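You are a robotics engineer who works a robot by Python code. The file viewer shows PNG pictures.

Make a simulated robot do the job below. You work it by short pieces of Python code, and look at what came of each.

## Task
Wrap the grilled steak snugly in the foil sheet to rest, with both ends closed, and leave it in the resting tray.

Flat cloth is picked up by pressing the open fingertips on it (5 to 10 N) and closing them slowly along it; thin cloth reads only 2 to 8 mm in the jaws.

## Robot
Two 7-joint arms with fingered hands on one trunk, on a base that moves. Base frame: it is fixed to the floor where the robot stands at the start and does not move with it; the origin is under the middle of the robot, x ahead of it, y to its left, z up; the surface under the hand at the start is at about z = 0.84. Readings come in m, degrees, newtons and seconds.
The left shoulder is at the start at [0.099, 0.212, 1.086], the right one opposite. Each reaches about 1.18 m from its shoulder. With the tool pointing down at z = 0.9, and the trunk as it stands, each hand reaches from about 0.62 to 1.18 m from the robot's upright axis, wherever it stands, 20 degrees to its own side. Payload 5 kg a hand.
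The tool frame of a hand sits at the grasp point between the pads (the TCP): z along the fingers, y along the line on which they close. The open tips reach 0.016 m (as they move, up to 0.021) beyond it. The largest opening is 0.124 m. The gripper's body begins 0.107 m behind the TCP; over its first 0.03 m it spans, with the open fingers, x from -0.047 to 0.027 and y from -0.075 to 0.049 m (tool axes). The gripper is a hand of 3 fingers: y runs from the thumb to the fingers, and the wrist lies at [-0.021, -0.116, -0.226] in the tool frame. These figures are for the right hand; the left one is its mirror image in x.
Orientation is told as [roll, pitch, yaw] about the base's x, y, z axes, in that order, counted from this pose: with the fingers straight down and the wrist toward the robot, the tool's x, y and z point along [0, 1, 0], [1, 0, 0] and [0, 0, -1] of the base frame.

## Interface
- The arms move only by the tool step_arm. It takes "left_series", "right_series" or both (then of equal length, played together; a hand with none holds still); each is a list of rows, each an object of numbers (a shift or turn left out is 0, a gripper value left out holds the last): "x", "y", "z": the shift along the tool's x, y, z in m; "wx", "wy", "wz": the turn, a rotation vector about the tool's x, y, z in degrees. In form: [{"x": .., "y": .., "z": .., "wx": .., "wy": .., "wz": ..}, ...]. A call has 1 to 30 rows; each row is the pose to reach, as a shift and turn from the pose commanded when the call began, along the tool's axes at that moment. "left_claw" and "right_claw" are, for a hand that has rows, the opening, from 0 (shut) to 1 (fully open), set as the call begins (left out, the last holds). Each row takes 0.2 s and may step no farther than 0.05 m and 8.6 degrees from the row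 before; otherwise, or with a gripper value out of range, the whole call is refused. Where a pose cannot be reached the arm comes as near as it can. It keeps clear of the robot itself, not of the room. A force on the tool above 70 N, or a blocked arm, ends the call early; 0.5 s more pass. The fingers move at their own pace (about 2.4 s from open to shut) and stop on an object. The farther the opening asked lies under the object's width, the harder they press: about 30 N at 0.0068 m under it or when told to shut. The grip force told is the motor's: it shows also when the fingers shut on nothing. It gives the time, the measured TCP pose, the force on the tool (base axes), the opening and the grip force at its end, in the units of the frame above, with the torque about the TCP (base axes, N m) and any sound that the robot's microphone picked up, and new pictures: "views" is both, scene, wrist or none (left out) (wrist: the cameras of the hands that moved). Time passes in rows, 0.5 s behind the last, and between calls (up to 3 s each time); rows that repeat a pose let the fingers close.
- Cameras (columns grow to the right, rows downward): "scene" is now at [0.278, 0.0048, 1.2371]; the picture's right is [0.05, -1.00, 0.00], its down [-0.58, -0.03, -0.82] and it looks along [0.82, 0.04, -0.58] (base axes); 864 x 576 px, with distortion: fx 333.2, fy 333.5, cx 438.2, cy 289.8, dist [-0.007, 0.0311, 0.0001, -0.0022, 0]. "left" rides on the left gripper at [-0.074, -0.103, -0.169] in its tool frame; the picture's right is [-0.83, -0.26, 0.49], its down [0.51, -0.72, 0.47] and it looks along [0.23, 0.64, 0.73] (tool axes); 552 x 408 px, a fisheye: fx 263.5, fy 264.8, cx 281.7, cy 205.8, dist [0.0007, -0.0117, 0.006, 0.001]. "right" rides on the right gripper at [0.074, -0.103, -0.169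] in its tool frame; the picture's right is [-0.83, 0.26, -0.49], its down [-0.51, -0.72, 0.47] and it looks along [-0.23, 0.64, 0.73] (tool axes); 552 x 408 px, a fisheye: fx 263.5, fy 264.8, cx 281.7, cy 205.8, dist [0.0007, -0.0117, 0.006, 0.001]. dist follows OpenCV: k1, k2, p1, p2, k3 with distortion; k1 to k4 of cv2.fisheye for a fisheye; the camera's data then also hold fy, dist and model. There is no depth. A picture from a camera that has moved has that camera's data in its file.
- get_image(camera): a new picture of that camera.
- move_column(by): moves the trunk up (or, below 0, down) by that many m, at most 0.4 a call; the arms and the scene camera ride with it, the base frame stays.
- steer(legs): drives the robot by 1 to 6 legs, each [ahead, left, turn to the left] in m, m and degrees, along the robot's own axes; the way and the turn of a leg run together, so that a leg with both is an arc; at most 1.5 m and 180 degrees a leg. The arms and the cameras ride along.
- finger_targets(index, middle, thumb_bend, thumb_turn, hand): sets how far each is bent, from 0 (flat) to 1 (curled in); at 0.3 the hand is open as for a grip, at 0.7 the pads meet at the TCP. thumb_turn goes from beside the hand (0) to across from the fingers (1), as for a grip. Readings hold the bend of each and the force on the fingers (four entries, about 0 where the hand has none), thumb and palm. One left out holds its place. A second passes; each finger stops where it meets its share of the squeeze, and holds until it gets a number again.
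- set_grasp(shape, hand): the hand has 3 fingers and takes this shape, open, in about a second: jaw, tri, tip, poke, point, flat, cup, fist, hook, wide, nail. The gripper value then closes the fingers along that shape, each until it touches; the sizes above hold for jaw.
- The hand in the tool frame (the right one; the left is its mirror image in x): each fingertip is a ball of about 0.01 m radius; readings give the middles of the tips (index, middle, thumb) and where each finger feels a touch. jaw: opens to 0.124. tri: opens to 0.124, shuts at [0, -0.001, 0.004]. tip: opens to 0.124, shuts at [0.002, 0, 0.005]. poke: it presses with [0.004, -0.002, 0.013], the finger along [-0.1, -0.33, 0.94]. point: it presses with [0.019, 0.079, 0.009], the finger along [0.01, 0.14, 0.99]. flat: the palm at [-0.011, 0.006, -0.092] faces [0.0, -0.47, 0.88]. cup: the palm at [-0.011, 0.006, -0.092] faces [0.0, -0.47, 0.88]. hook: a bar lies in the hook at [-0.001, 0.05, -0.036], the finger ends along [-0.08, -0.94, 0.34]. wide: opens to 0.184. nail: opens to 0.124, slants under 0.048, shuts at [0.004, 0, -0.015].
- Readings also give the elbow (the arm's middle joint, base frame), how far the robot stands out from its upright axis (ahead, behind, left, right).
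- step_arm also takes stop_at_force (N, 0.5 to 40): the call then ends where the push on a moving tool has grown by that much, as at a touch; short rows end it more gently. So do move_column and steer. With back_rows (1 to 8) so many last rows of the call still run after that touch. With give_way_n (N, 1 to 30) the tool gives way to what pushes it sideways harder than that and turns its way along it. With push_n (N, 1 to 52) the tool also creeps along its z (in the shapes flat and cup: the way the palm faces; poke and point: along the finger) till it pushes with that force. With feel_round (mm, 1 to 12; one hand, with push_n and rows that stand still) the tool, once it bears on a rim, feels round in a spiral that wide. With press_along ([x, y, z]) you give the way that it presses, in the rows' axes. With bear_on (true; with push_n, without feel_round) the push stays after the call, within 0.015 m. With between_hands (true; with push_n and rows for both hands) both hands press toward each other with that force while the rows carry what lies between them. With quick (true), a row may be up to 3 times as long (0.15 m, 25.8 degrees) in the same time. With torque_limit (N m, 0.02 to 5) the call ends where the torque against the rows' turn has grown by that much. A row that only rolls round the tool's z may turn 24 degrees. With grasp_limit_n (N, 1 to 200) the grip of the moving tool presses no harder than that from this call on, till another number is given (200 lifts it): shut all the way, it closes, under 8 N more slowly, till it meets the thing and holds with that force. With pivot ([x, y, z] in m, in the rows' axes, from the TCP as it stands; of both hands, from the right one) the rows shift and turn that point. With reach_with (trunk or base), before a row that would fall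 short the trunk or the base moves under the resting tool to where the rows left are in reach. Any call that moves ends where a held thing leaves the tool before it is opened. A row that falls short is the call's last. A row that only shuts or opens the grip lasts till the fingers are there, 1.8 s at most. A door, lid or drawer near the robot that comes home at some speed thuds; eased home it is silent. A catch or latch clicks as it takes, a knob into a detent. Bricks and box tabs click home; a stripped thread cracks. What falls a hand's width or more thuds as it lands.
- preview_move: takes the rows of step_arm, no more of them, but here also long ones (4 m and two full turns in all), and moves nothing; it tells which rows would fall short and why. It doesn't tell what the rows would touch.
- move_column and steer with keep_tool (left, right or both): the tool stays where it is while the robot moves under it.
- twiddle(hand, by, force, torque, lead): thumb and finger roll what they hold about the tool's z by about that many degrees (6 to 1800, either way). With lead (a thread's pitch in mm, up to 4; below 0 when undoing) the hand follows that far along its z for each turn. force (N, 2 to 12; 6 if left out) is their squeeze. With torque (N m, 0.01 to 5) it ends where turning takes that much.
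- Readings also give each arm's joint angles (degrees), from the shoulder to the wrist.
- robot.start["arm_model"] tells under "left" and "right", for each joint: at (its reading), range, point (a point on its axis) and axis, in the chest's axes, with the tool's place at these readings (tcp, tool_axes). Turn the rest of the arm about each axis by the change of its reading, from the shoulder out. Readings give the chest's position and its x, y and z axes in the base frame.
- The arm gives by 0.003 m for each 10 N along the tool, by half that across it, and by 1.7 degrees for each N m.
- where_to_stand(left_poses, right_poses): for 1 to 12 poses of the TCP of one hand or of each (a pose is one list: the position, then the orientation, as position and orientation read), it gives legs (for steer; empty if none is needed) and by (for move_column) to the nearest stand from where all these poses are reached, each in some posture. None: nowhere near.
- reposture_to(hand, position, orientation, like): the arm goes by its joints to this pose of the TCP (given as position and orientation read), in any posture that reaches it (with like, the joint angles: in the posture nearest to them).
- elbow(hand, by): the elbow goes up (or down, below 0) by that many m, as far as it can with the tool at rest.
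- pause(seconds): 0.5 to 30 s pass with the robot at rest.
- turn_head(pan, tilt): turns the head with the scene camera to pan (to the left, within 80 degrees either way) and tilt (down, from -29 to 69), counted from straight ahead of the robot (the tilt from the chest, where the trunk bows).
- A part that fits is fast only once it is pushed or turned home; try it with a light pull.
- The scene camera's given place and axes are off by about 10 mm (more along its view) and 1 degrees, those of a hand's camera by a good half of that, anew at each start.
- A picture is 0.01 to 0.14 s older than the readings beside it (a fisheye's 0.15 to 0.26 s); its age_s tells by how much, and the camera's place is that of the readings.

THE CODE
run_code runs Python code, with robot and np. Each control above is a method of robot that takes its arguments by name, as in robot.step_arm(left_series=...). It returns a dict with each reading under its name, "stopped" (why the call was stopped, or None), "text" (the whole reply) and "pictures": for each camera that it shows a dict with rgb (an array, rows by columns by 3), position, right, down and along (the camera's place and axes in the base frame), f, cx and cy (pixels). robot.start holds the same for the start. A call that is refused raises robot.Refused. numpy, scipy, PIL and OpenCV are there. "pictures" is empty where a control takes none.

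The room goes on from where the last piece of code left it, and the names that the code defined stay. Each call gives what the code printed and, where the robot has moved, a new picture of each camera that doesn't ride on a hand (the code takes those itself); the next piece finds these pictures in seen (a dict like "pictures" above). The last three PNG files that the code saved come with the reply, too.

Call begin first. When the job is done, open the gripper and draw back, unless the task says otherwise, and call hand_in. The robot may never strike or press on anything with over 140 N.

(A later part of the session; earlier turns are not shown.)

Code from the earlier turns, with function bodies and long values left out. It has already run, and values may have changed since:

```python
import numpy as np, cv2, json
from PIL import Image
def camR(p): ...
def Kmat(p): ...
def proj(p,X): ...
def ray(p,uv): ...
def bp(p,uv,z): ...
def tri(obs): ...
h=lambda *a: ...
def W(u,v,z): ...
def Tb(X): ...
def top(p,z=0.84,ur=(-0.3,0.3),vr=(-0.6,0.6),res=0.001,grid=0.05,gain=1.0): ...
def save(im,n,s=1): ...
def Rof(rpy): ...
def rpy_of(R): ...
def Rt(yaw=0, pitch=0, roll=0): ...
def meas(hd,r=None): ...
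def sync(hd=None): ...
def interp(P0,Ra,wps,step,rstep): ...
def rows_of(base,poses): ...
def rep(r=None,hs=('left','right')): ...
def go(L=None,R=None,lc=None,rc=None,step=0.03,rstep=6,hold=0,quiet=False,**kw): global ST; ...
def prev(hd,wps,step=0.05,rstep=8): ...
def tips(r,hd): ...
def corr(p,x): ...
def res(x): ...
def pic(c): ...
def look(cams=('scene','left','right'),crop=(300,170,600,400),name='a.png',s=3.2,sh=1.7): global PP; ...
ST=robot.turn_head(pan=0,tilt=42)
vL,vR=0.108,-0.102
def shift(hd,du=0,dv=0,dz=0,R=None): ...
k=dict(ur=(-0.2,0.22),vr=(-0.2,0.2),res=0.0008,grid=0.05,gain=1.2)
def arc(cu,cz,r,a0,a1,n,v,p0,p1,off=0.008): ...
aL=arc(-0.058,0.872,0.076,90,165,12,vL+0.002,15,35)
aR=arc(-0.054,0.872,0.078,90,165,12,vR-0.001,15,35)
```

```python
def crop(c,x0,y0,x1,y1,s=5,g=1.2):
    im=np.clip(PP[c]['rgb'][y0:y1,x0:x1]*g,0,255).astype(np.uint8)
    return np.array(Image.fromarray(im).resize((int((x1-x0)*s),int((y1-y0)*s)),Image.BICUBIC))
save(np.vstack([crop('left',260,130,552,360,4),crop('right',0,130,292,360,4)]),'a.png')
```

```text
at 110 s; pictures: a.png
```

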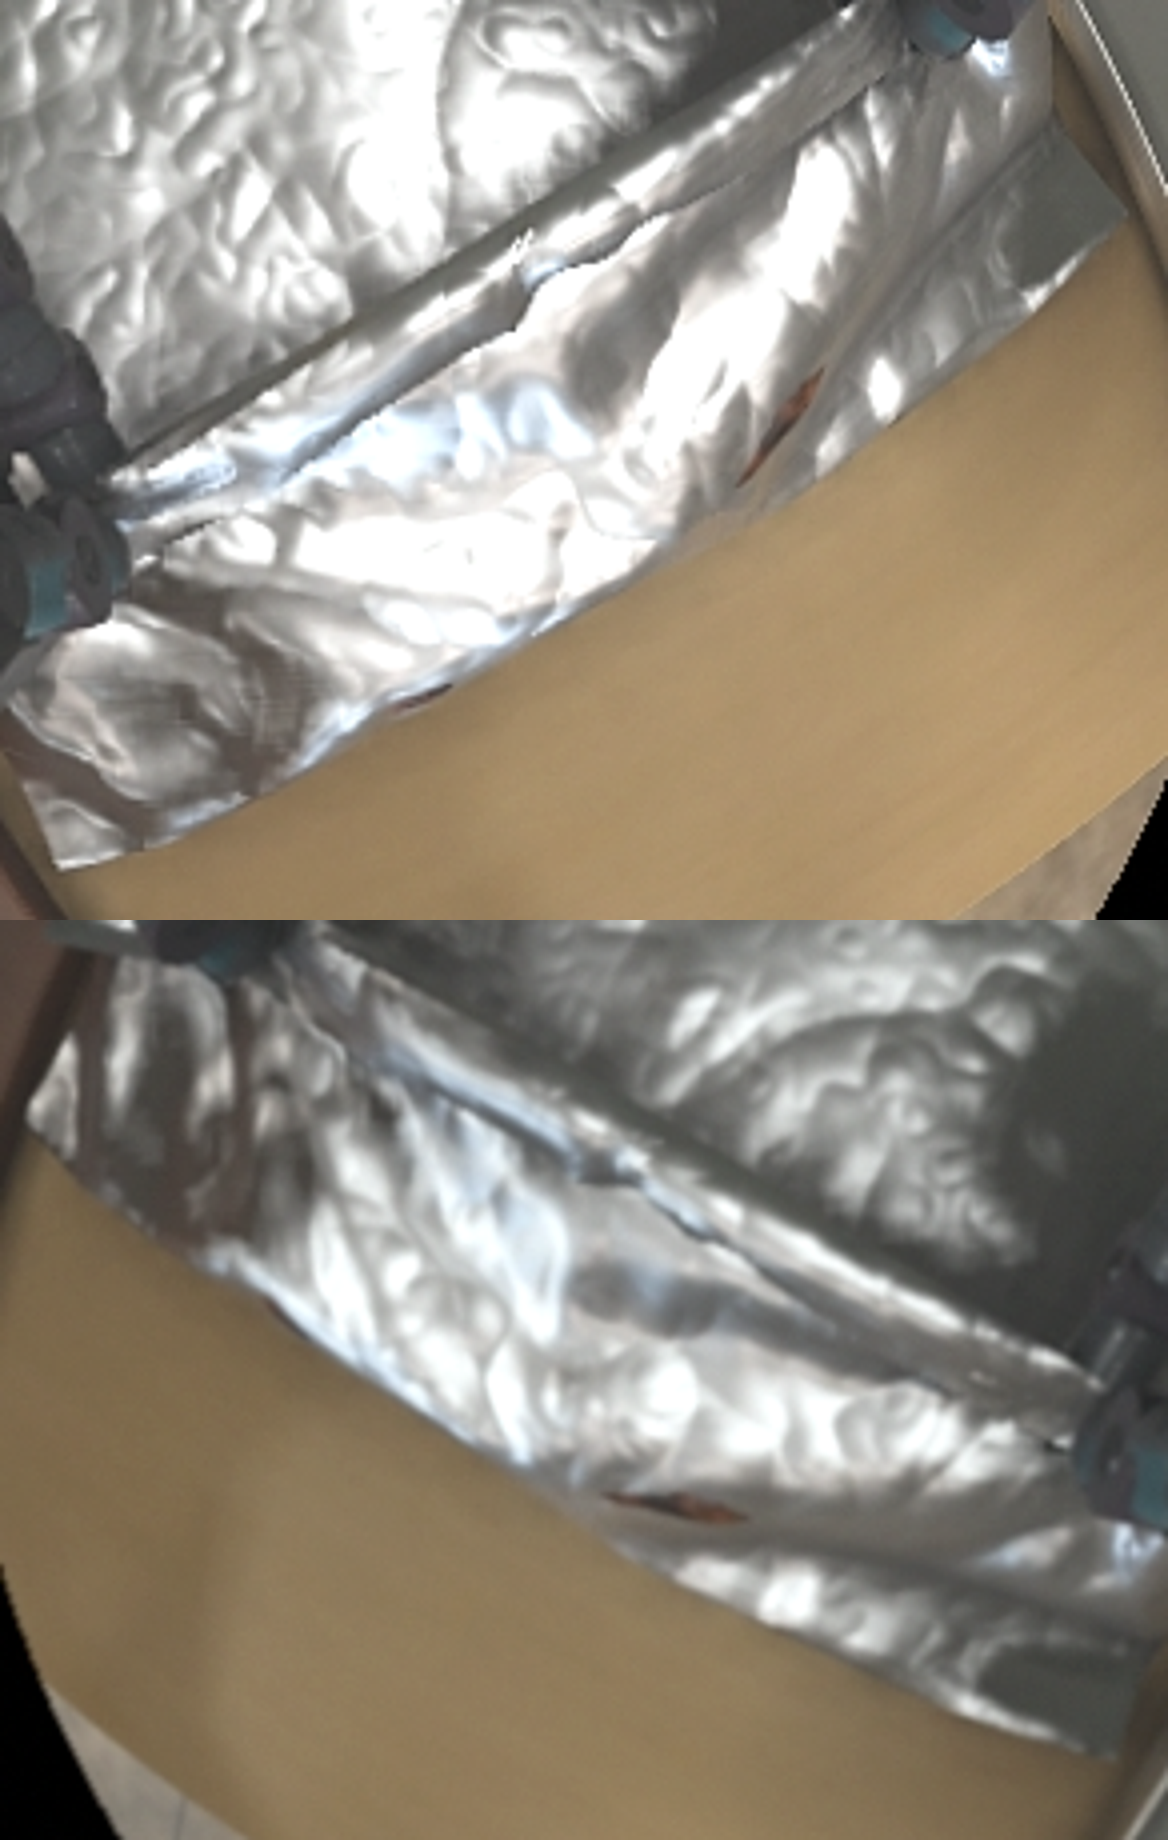

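```python
go(L=shift('left',-0.001,-0.003,-0.012),R=shift('right',0.0,0.003,-0.016),step=0.004,hold=2)
go(L=[],R=[],lc=0.22,rc=0.22,hold=4)
go(L=shift('left',0.015,0,0.04),R=shift('right',0.015,0,0.04),step=0.008)
go(L=(W(-0.03,0.16,0.99),Rt(0,15)),R=(W(-0.03,-0.16,0.99),Rt(0,15)),hold=2)
look(crop=(340,200,540,330),s=5)
```

```text
L uvz [0.0211 0.1054 0.8802] rpy [ 0.6 35.1  0.1] F [0.8 0.2 1. ] gap 0.0012 gf 4.8 ff [0.4, 0.0, 0.0, 0.1, 0.1, 0.1] q [  96   14  -50   54   50 -101   28]
R uvz [ 0.0269 -0.1015  0.8766] rpy [-0.1 35.6 -0.2] F [-0.4 -0.3  0.1] gap 0.0046 gf 15.0 ff [0.0, 0.1, 0.0, 0.1, 0.0, 0.1] q [ 106   19  -75   52 -107   90 -148]
>> left joints allow a turn about the tool's z of: [60.0, -50.0]
>> right joints allow a turn about the tool's z of: [60.0, -20.0]
L uvz [0.021  0.1053 0.8802] rpy [ 0.7 35.1  0. ] F [-0.2  0.9  0.5] gap 0.0252 gf 0.0 ff [0.1, 0.0, 0.1, 0.0, 0.1, 0.0] q [  96   14  -50   54   50 -101   28]
R uvz [ 0.0269 -0.1014  0.8767] rpy [-0.1 35.6 -0.2] F [0.3 0.3 0.1] gap 0.026 gf 0.2 ff [0.0, 0.1, 0.0, 0.0, 0.0, 0.0] q [ 106   18  -75   52 -107   90 -148]
>> left joints allow a turn about the tool's z of: [60.0, -50.0]
>> right joints allow a turn about the tool's z of: [60.0, -20.0]
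L uvz [0.0354 0.1057 0.9219] rpy [ 0.7 35.1  0. ] F [0.  0.8 1. ] gap 0.0252 gf 0.0 ff [0.0, 0.0, 0.1, 0.0, 0.1, 0.1] q [ 100   12  -49   50   50 -102   26]
R uvz [ 0.0418 -0.0999  0.916 ] rpy [-0.1 35.6 -0.2] F [ 0.4  0.3 -0.1] gap 0.026 gf 0.0 ff [0.0, 0.0, 0.1, 0.1, 0.0, 0.0] q [ 109   17  -74   48 -106   92 -150]
>> left joints allow a turn about the tool's z of: [50.0, -50.0]
>> right joints allow a turn about the tool's z of: [50.0, -20.0]
L uvz [-0.0271  0.1585  0.9833] rpy [ 0.4 15.5 -0.3] F [-0.5  0.6 -0.4] gap 0.0254 gf 0.2 ff [0.1, 0.0, 0.0, 0.0, 0.0, 0.0] q [  91   29  -45   89   48 -101   38]
R uvz [-0.0293 -0.1595  0.9835] rpy [-0.1 15.4 -0.1] F [-0.2  0.3  0.6] gap 0.026 gf 0.0 ff [0.0, 0.1, 0.0, 0.0, 0.0, 0.0] q [ 108   39  -72   89 -115   86 -133]
>> left joints allow a turn about the tool's z of: [120.0, -120.0]
>> right joints allow a turn about the tool's z of: [120.0, -30.0]
at 118 s; pictures: scene, a.png, h_a.png
```

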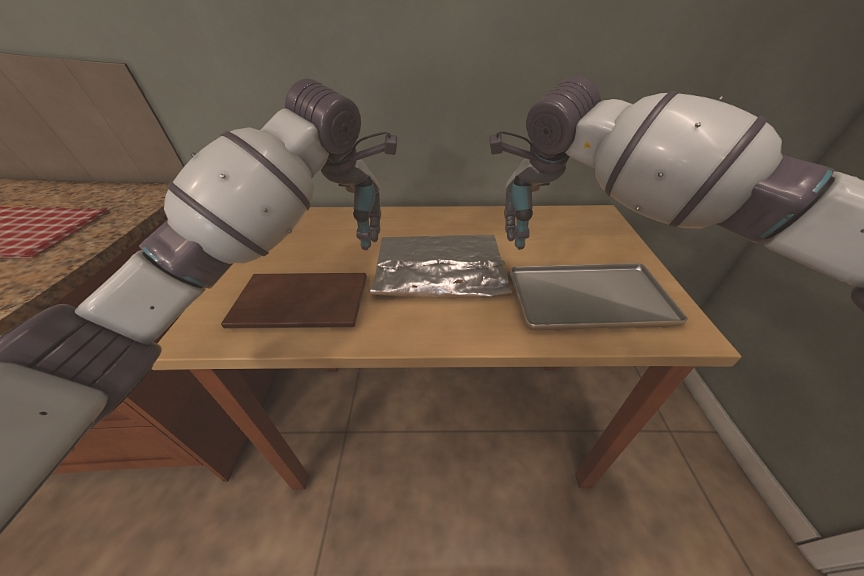

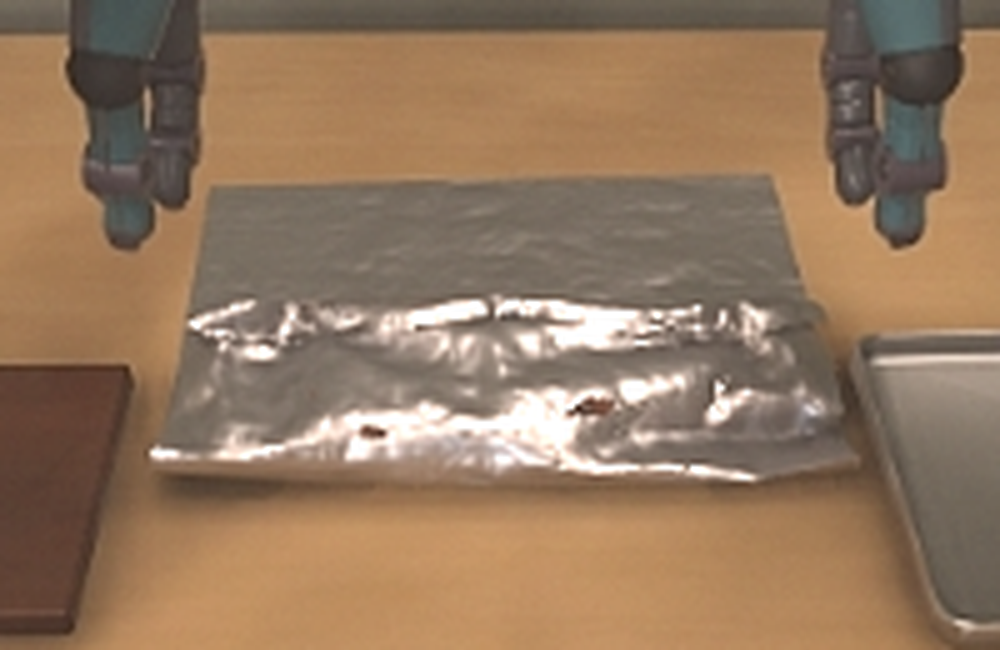

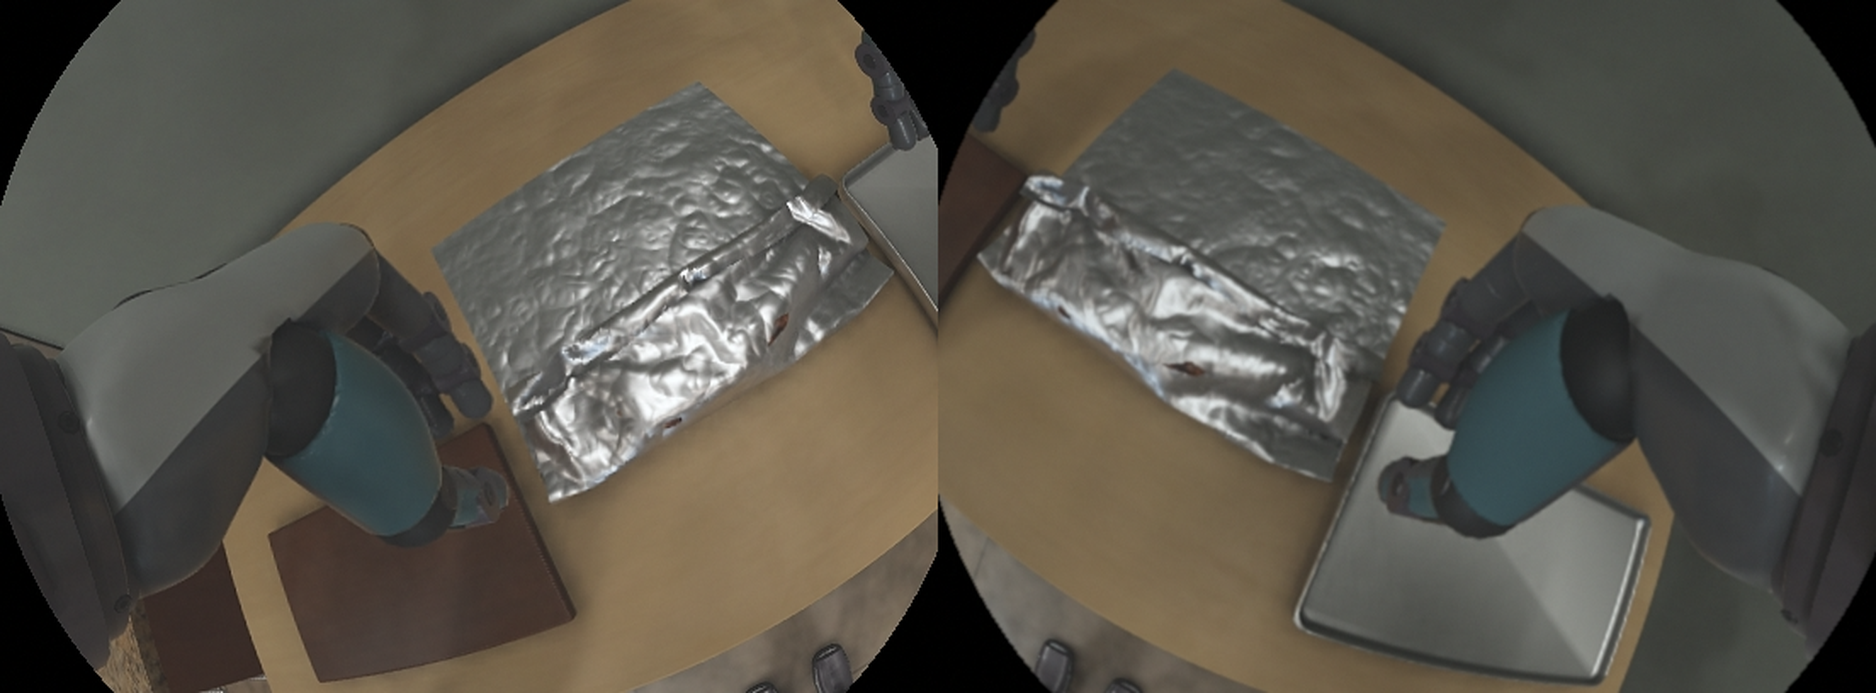

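```python
k=dict(ur=(-0.11,0.22),vr=(-0.2,0.2),res=0.0007,grid=0.05,gain=1.1)
save(np.vstack([np.hstack([top(PP[c],z=z,**k) for c in PP]) for z in (0.842,0.878)]),'t.png')
def T2(a,b,s=1.7):
    X,e=tri([(PP['left'],np.array(a)/s-0.3),(PP['right'],np.array([b[0]-552*s,b[1]])/s-0.3)]);return Tb(X),e
print(T2((432,250),(1175,68)),T2((700,81),(1447,224)))
print(T2((690,278),(1185,265)),T2((779,330),(1187,369)),T2((672,423),(1064,311)),T2((551,503),(977,256)),T2((895,270),(1333,483)))
```

```text
(array([0.1934, 0.1709, 0.848 ]), [array([-0.3, -0.6]), array([-0.3,  0.5])]) (array([ 0.2021, -0.1525,  0.8442]), [array([-0. ,  0.1]), array([ 0.2, -0. ])])
(array([0.0174, 0.005 , 0.8873]), [array([1.2, 1.9]), array([ 1.2, -2. ])]) (array([-0.0406, -0.033 ,  0.8714]), [array([0.1, 0.2]), array([ 0.1, -0.3])]) (array([-0.0553,  0.0655,  0.8768]), [array([0.3, 0.4]), array([ 0.2, -0.5])]) (array([-0.0641,  0.1605,  0.8799]), [array([0.2, 0.3]), array([ 0.1, -0.3])]) (array([-0.0566, -0.1592,  0.8554]), [array([0.6, 0.9]), array([ 0.6, -1.1])])
at 118 s; pictures: t.png
```

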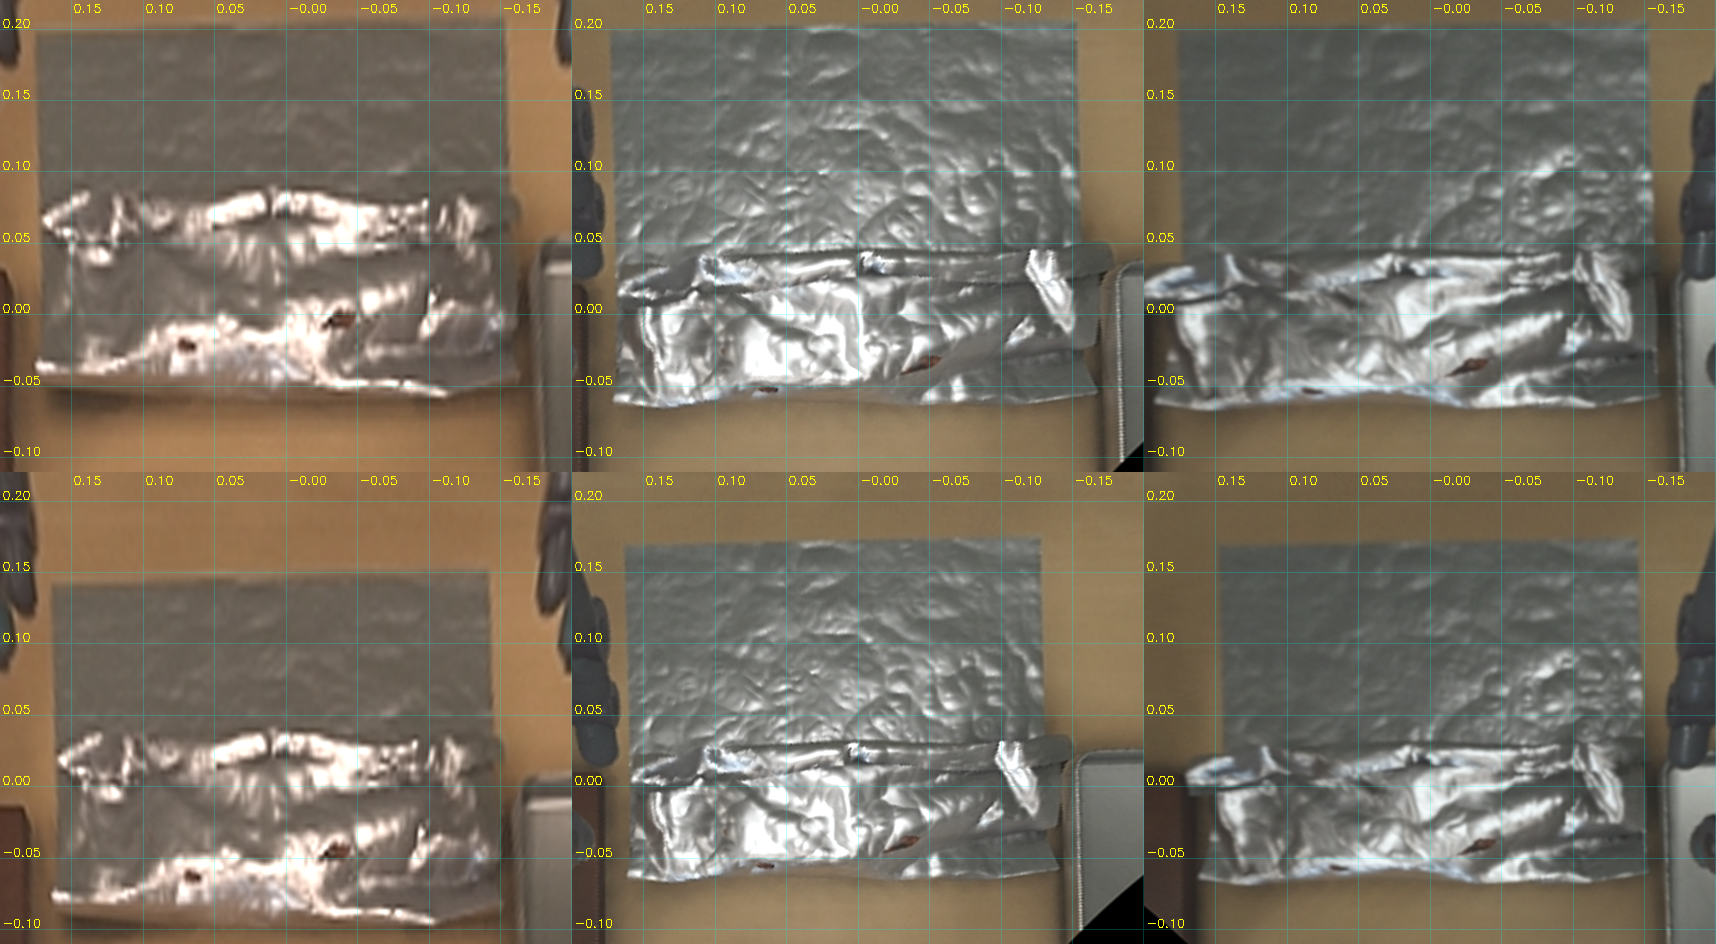

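```python
vL,vR=0.112,-0.098
prev('left',(W(0.173,vL,0.86),Rt(0,0)));prev('right',(W(0.178,vR,0.86),Rt(0,0)))
go(L=(W(0.172,vL,0.93),Rt(0,0)),R=(W(0.177,vR,0.93),Rt(0,-0.3)),lc=0.35,rc=0.35,hold=1)
go(L=(W(0.172,vL,0.860),Rt(0,0)),R=(W(0.177,vR,0.860),Rt(0,-0.3)),step=0.01,hold=2)
go(L=[],R=[],hold=10,push_n=8)
print(Tb(tips(ST,'left')),Tb(tips(ST,'right')))
look(crop=(340,200,540,330),s=5)
```

```text
every row is in reach
left fingertips at the last pose, as now bent (base frame): [[1.029, 0.223, 0.849], [1.022, 0.247, 0.849], [0.982, 0.218, 0.85]]
every row is in reach
right fingertips at the last pose, as now bent (base frame): [[1.089, 0.039, 0.848], [1.095, 0.017, 0.848], [1.045, 0.018, 0.849]]
L uvz [0.1733 0.109  0.9251] rpy [ 0.2  0.6 -0.4] F [-0.4 -0.3  0.7] gap 0.0412 gf 0.0 ff [0.0, 0.0, 0.1, 0.1, 0.0, 0.0] q [ 98  14 -50  54  35 -71  28]
R uvz [ 0.1763 -0.0989  0.9244] rpy [-0.2  0.3 -0. ] F [ 0.5 -0.3 -0.1] gap 0.0413 gf 0.0 ff [0.0, 0.0, 0.0, 0.1, 0.1, 0.1] q [ 108   19  -75   53 -126   62 -142]
>> left joints allow a turn about the tool's z of: [50.0, -60.0]
>> right joints allow a turn about the tool's z of: [60.0, -20.0]
L uvz [0.1743 0.1104 0.8561] rpy [ 0.3  0.1 -0.3] F [0.4 0.6 5. ] gap 0.0416 gf 0.1 ff [3.4, 0.0, 0.0, 0.0, 1.3, 0.0] q [ 94  13 -50  51  33 -65  28]
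R uvz [ 0.1763 -0.0989  0.8564] rpy [-0.2  0.1 -0. ] F [ 0.7 -0.6  5.4] gap 0.0427 gf 0.0 ff [3.3, 0.1, 0.0, 0.1, 2.4, 0.0] q [ 104   18  -77   50 -128   57 -142]
>> left joints allow a turn about the tool's z of: [50.0, -60.0]
>> right joints allow a turn about the tool's z of: [60.0, -20.0]
L uvz [0.1746 0.1105 0.8559] rpy [ 0.2  0.  -0.4] F [0.2 0.4 7.3] gap 0.0437 gf 0.1 ff [4.9, 0.0, 0.0, 0.0, 2.7, 0.1] q [ 94  13 -50  51  33 -65  28]
R uvz [ 0.176  -0.0988  0.8564] rpy [-0.2  0.  -0. ] F [ 1.5 -0.6  7.9] gap 0.0423 gf 0.0 ff [3.3, 0.0, 0.1, 0.0, 3.6, 0.0] q [ 104   18  -77   50 -128   57 -142]
>> left joints allow a turn about the tool's z of: [50.0, -60.0]
>> right joints allow a turn about the tool's z of: [60.0, -20.0]
[[0.2056 0.1015 0.8516]
 [0.2066 0.1261 0.8502]
 [0.1416 0.1106 0.8524]] [[ 0.2068 -0.0909  0.8508]
 [ 0.2074 -0.1139  0.852 ]
 [ 0.1438 -0.0984  0.8527]]
at 125 s; pictures: scene, a.png, h_a.png
```

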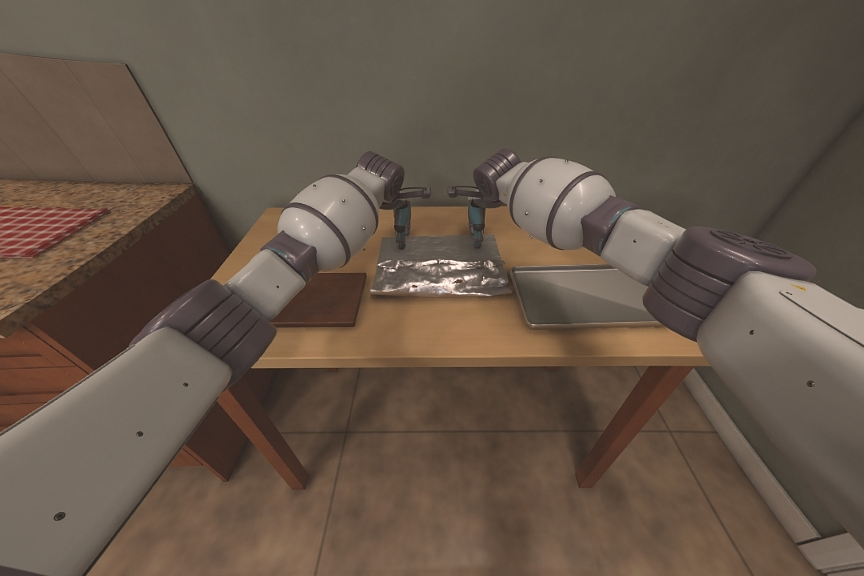

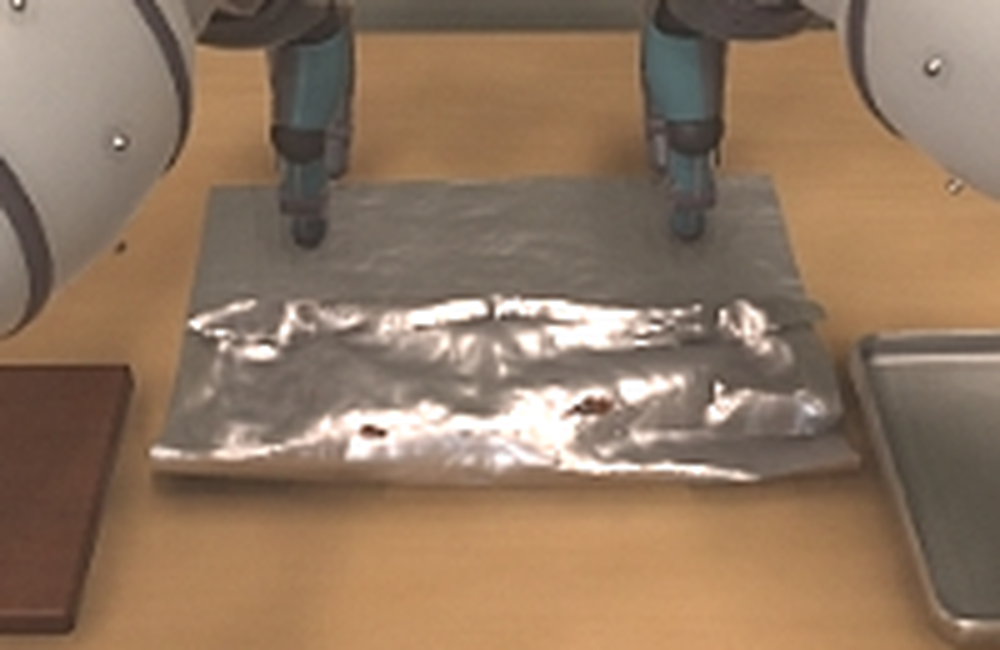

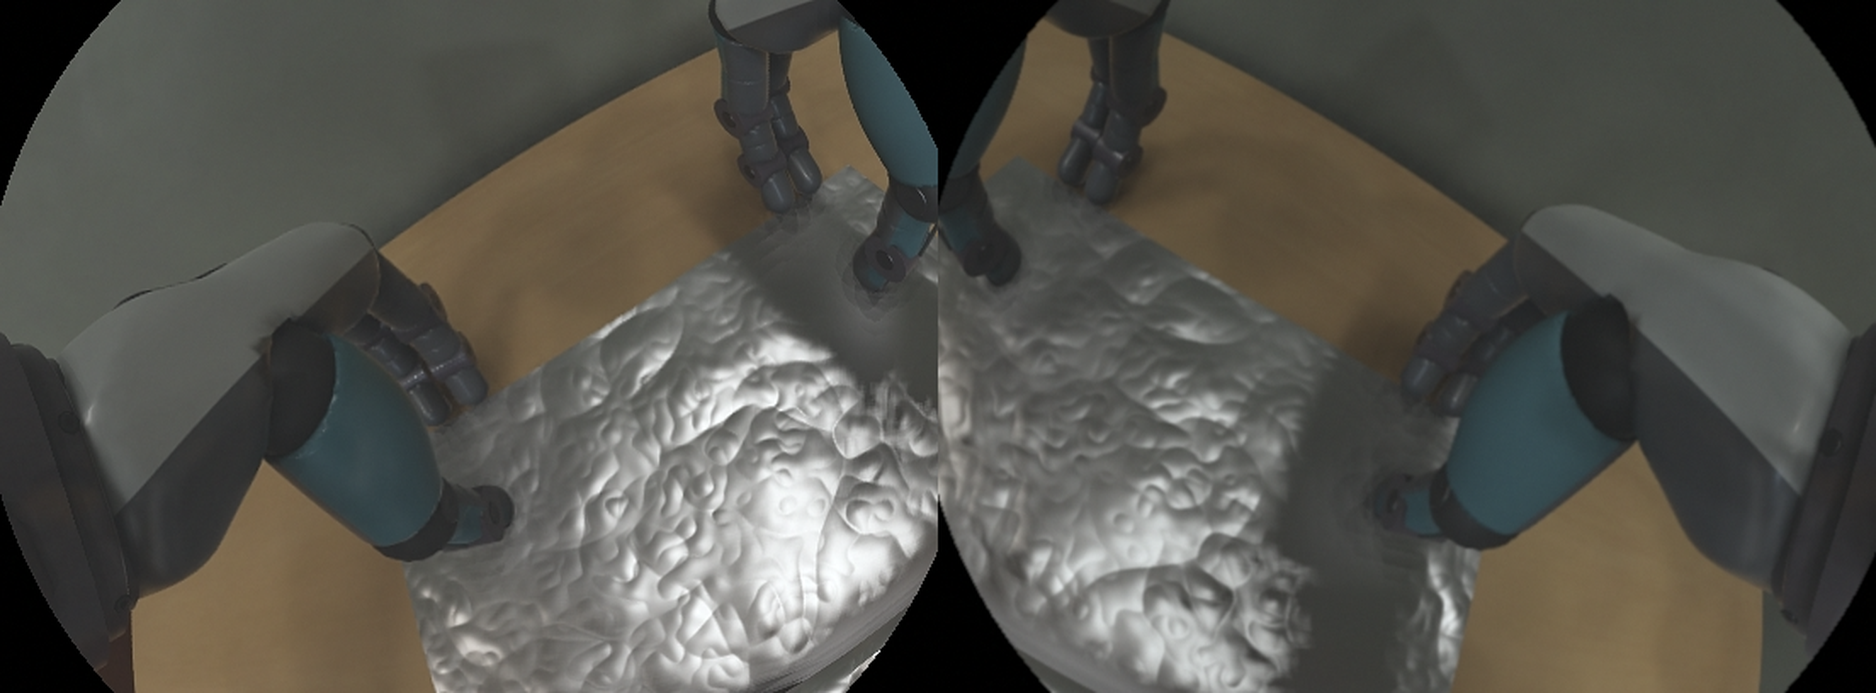

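```python
go(L=shift('left',-0.004),R=shift('right',-0.004),lc=0.17,rc=0.17,step=0.002,hold=4,push_n=8)
print(Tb(tips(ST,'left')),Tb(tips(ST,'right')))
look(crop=(340,200,540,330),s=5)
```

```text
L uvz [0.1697 0.1113 0.8545] rpy [ 0.3  0.1 -0.4] F [-0.2  1.5  7. ] gap 0.0169 gf 3.2 ff [2.0, 1.5, 0.1, 0.1, 2.2, 0.0] q [ 93  14 -50  52  33 -65  28]
R uvz [ 0.1729 -0.0988  0.8547] rpy [-0.1  0.1  0.1] F [-0.7 -0.4  5.9] gap 0.0167 gf 2.0 ff [3.3, 0.0, 0.0, 0.1, 2.2, 0.1] q [ 104   18  -77   52 -128   57 -141]
>> left joints allow a turn about the tool's z of: [50.0, -60.0]
>> right joints allow a turn about the tool's z of: [60.0, -20.0]
[[0.1794 0.1032 0.8528]
 [0.1857 0.1279 0.8517]
 [0.1599 0.1104 0.8537]] [[ 0.185  -0.0898  0.8509]
 [ 0.1895 -0.1134  0.8512]
 [ 0.1589 -0.098   0.8522]]
at 127 s; pictures: scene, a.png, h_a.png
```

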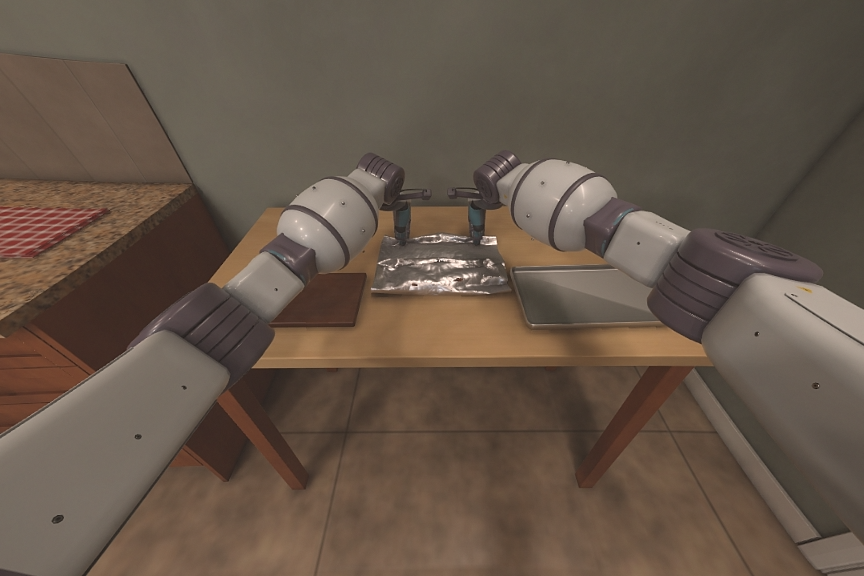

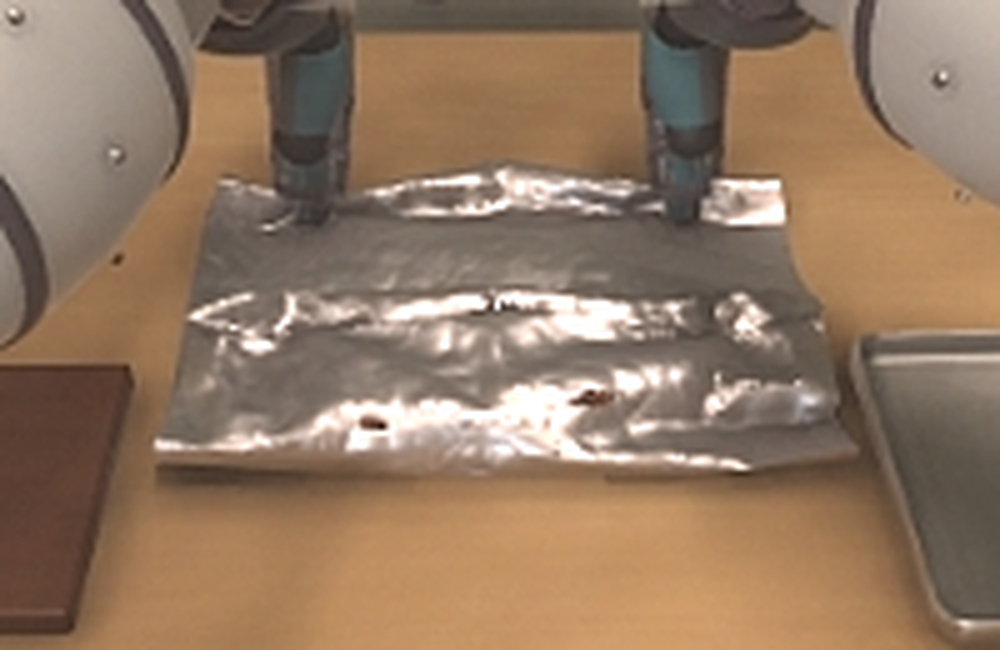

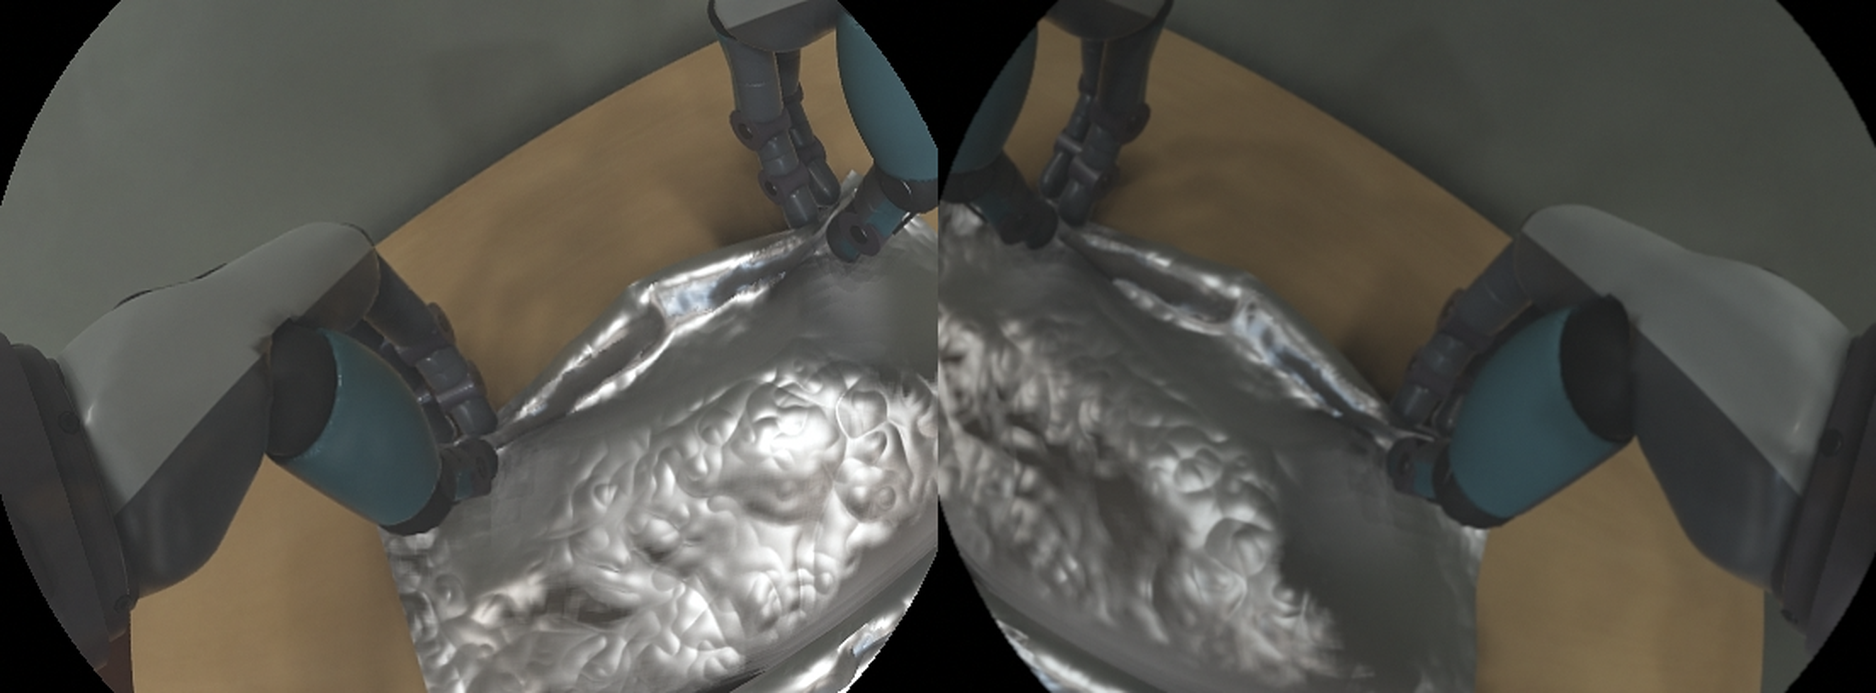

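```python
go(L=[],R=[],lc=0,rc=0,hold=5,push_n=5,grasp_limit_n=15)
go(L=shift('left',-0.004,0,0.03),R=shift('right',-0.004,0,0.03),step=0.006,hold=1)
if ST['left_finger_gap']>0.0015 and ST['right_finger_gap']>0.0015 and not ST['stopped']:
    aL=arc(0.037,0.843,0.132,167,90,16,vL-0.001,0,-10);aR=arc(0.037,0.843,0.134,167,90,16,vR,0,-10)
    go(L=aL,R=aR,step=0.02,hold=2)
look(crop=(340,180,540,330),s=5)
```

```text
L uvz [0.1685 0.1107 0.8548] rpy [ 0.2  0.2 -0.4] F [-1.   1.2  4.7] gap 0.0061 gf 15.1 ff [1.7, 0.0, 0.1, 0.1, 1.6, 0.0] q [ 94  14 -50  52  33 -66  28]
R uvz [ 0.173  -0.0992  0.8556] rpy [0.  0.  0.1] F [-0.6 -1.   5.6] gap 0.0069 gf 14.7 ff [5.7, 0.0, 0.0, 0.1, 0.1, 0.0] q [ 104   18  -77   51 -128   57 -141]
>> left joints allow a turn about the tool's z of: [50.0, -60.0]
>> right joints allow a turn about the tool's z of: [60.0, -20.0]
L uvz [0.1644 0.111  0.8814] rpy [ 0.4  0.4 -0.3] F [ 0.   0.  -0.6] gap 0.0018 gf 14.7 ff [0.0, 0.1, 0.0, 0.0, 0.0, 0.1] q [ 94  15 -49  55  33 -69  29]
R uvz [ 0.1696 -0.0986  0.8825] rpy [-0.3  0.2 -0.1] F [-0.4  0.2 -0.4] gap 0.0066 gf 14.8 ff [0.0, 0.0, 0.0, 0.0, 0.0, 0.1] q [ 106   20  -77   54 -128   60 -140]
>> left joints allow a turn about the tool's z of: [60.0, -60.0]
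>> right joints allow a turn about the tool's z of: [60.0, -20.0]
L uvz [0.0361 0.1111 0.9793] rpy [-0.  -9.7  0.3] F [1.  0.8 1.1] gap 0.0014 gf 15.2 ff [0.0, 0.0, 0.0, 0.0, 0.0, 0.0] q [ 87  28 -47  95  27 -82  44]
R uvz [ 0.0352 -0.0952  0.9801] rpy [-0.3 -9.7 -0.4] F [ 0.5 -0.2 -0.1] gap 0.0065 gf 15.0 ff [0.0, 0.0, 0.0, 0.0, 0.0, 0.1] q [ 107   37  -77   95 -140   72 -118]
>> left joints allow a turn about the tool's z of: [200.0, -60.0]
>> right joints allow a turn about the tool's z of: [300.0, -40.0]
at 135 s; pictures: scene, a.png, h_a.png
```

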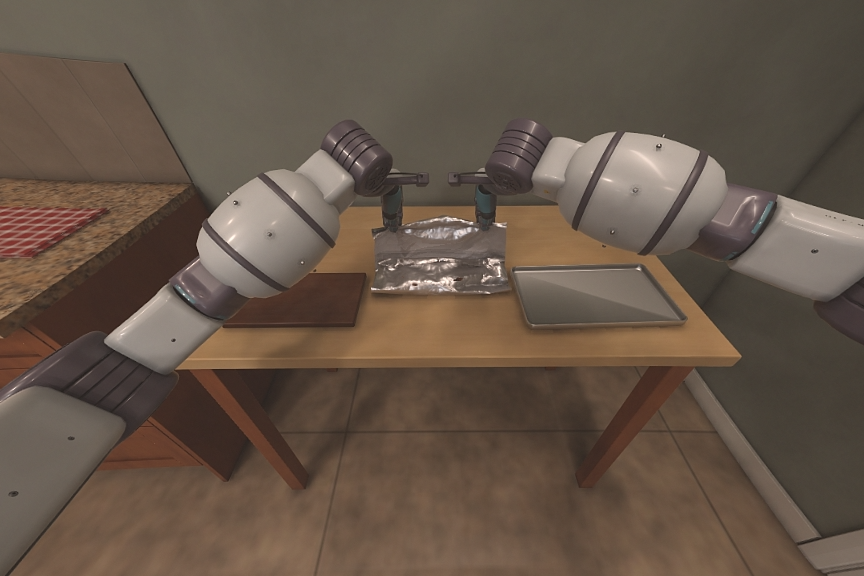

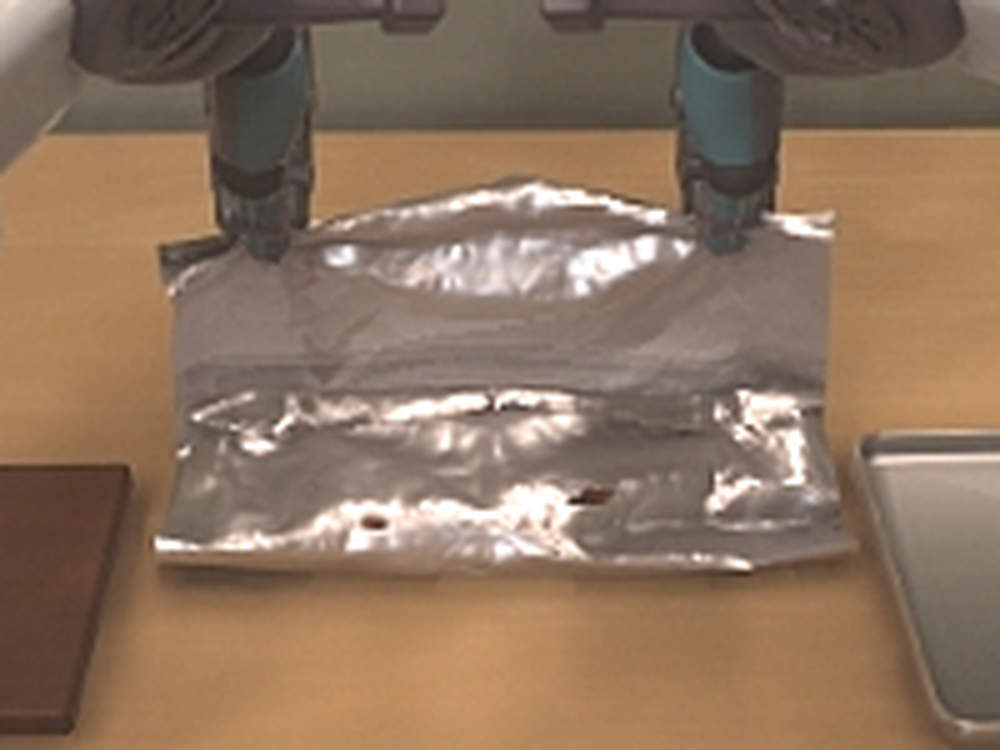

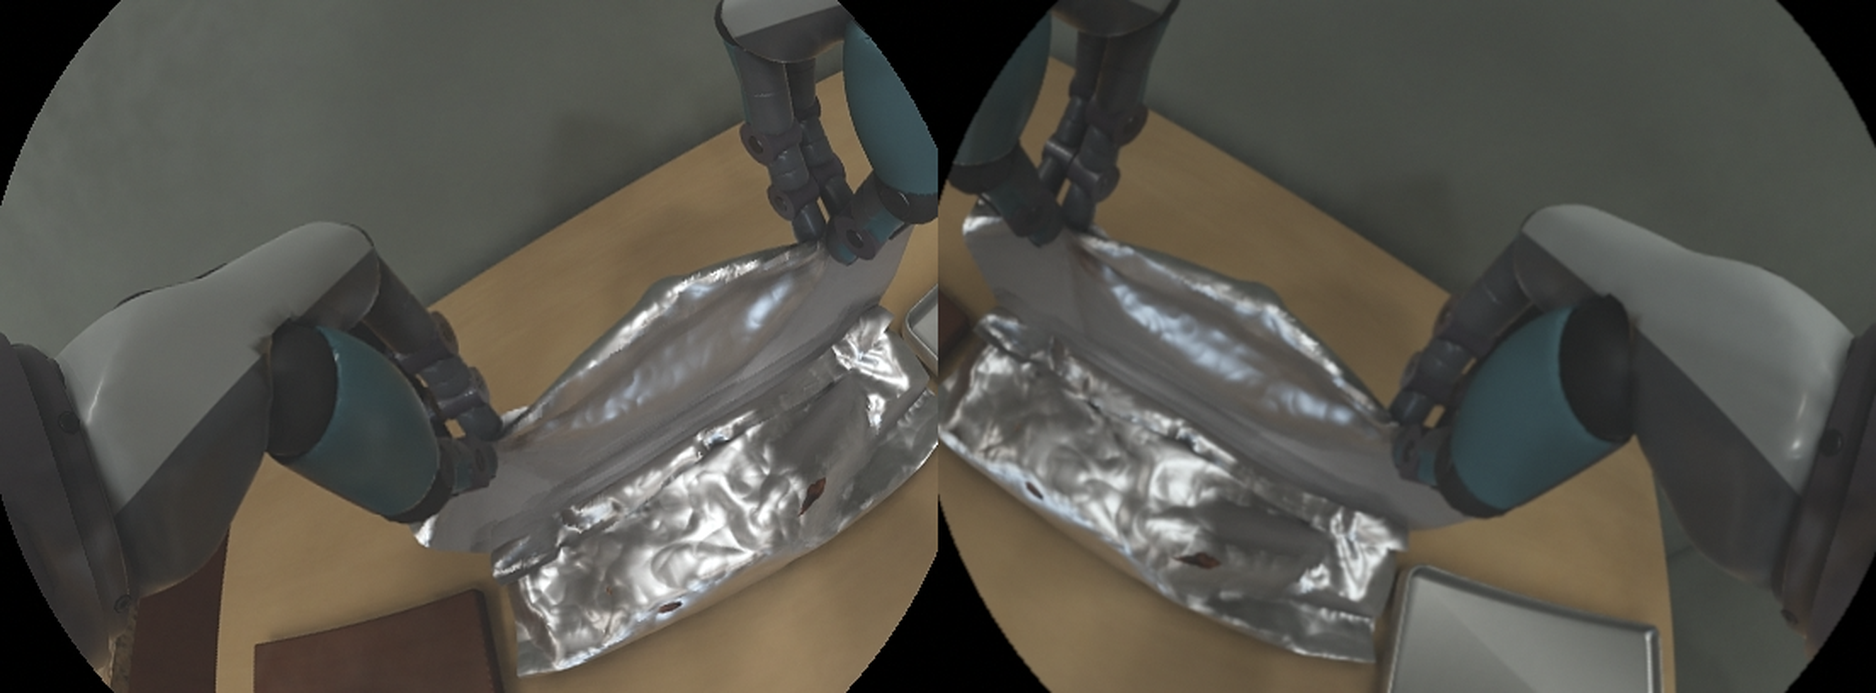

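```python
print(T2((815,495),(1198,560)),T2((670,607),(1034,490)))
aL=arc(0.034,0.880,0.096,90,8,16,vL+0.002,-10,-25);aR=arc(0.034,0.880,0.098,90,8,16,vR-0.004,-10,-25)
go(L=aL,R=aR,step=0.02,hold=2)
look(crop=(340,220,540,340),s=5)
```

```text
(array([-0.0385, -0.0324,  0.8917]), [array([1.1, 1.4]), array([ 0.5, -1.8])]) (array([-0.0532,  0.0598,  0.8904]), [array([1.1, 1.9]), array([ 0.8, -2.1])])
L uvz [-0.0643  0.1138  0.8979] rpy [  0.1 -24.7   0.3] F [ 0.2 -0.7 -0.2] gap 0.0014 gf 14.7 ff [0.0, 0.0, 0.0, 0.1, 0.0, 0.1] q [ 70  37 -51 115   5 -74  58]
R uvz [-0.0657 -0.1004  0.8977] rpy [ -0.3 -24.7   0.1] F [-0.1  2.  -0.2] gap 0.0053 gf 14.5 ff [0.1, 0.0, 0.0, 0.1, 0.0, 0.1] q [ 141   29 -142  116 -164   61  -53]
>> left joints allow a turn about the tool's z of: [250.0, -80.0]
>> right joints allow a turn about the tool's z of: [300.0, 0.0]
at 140 s; pictures: scene, a.png, h_a.png
```

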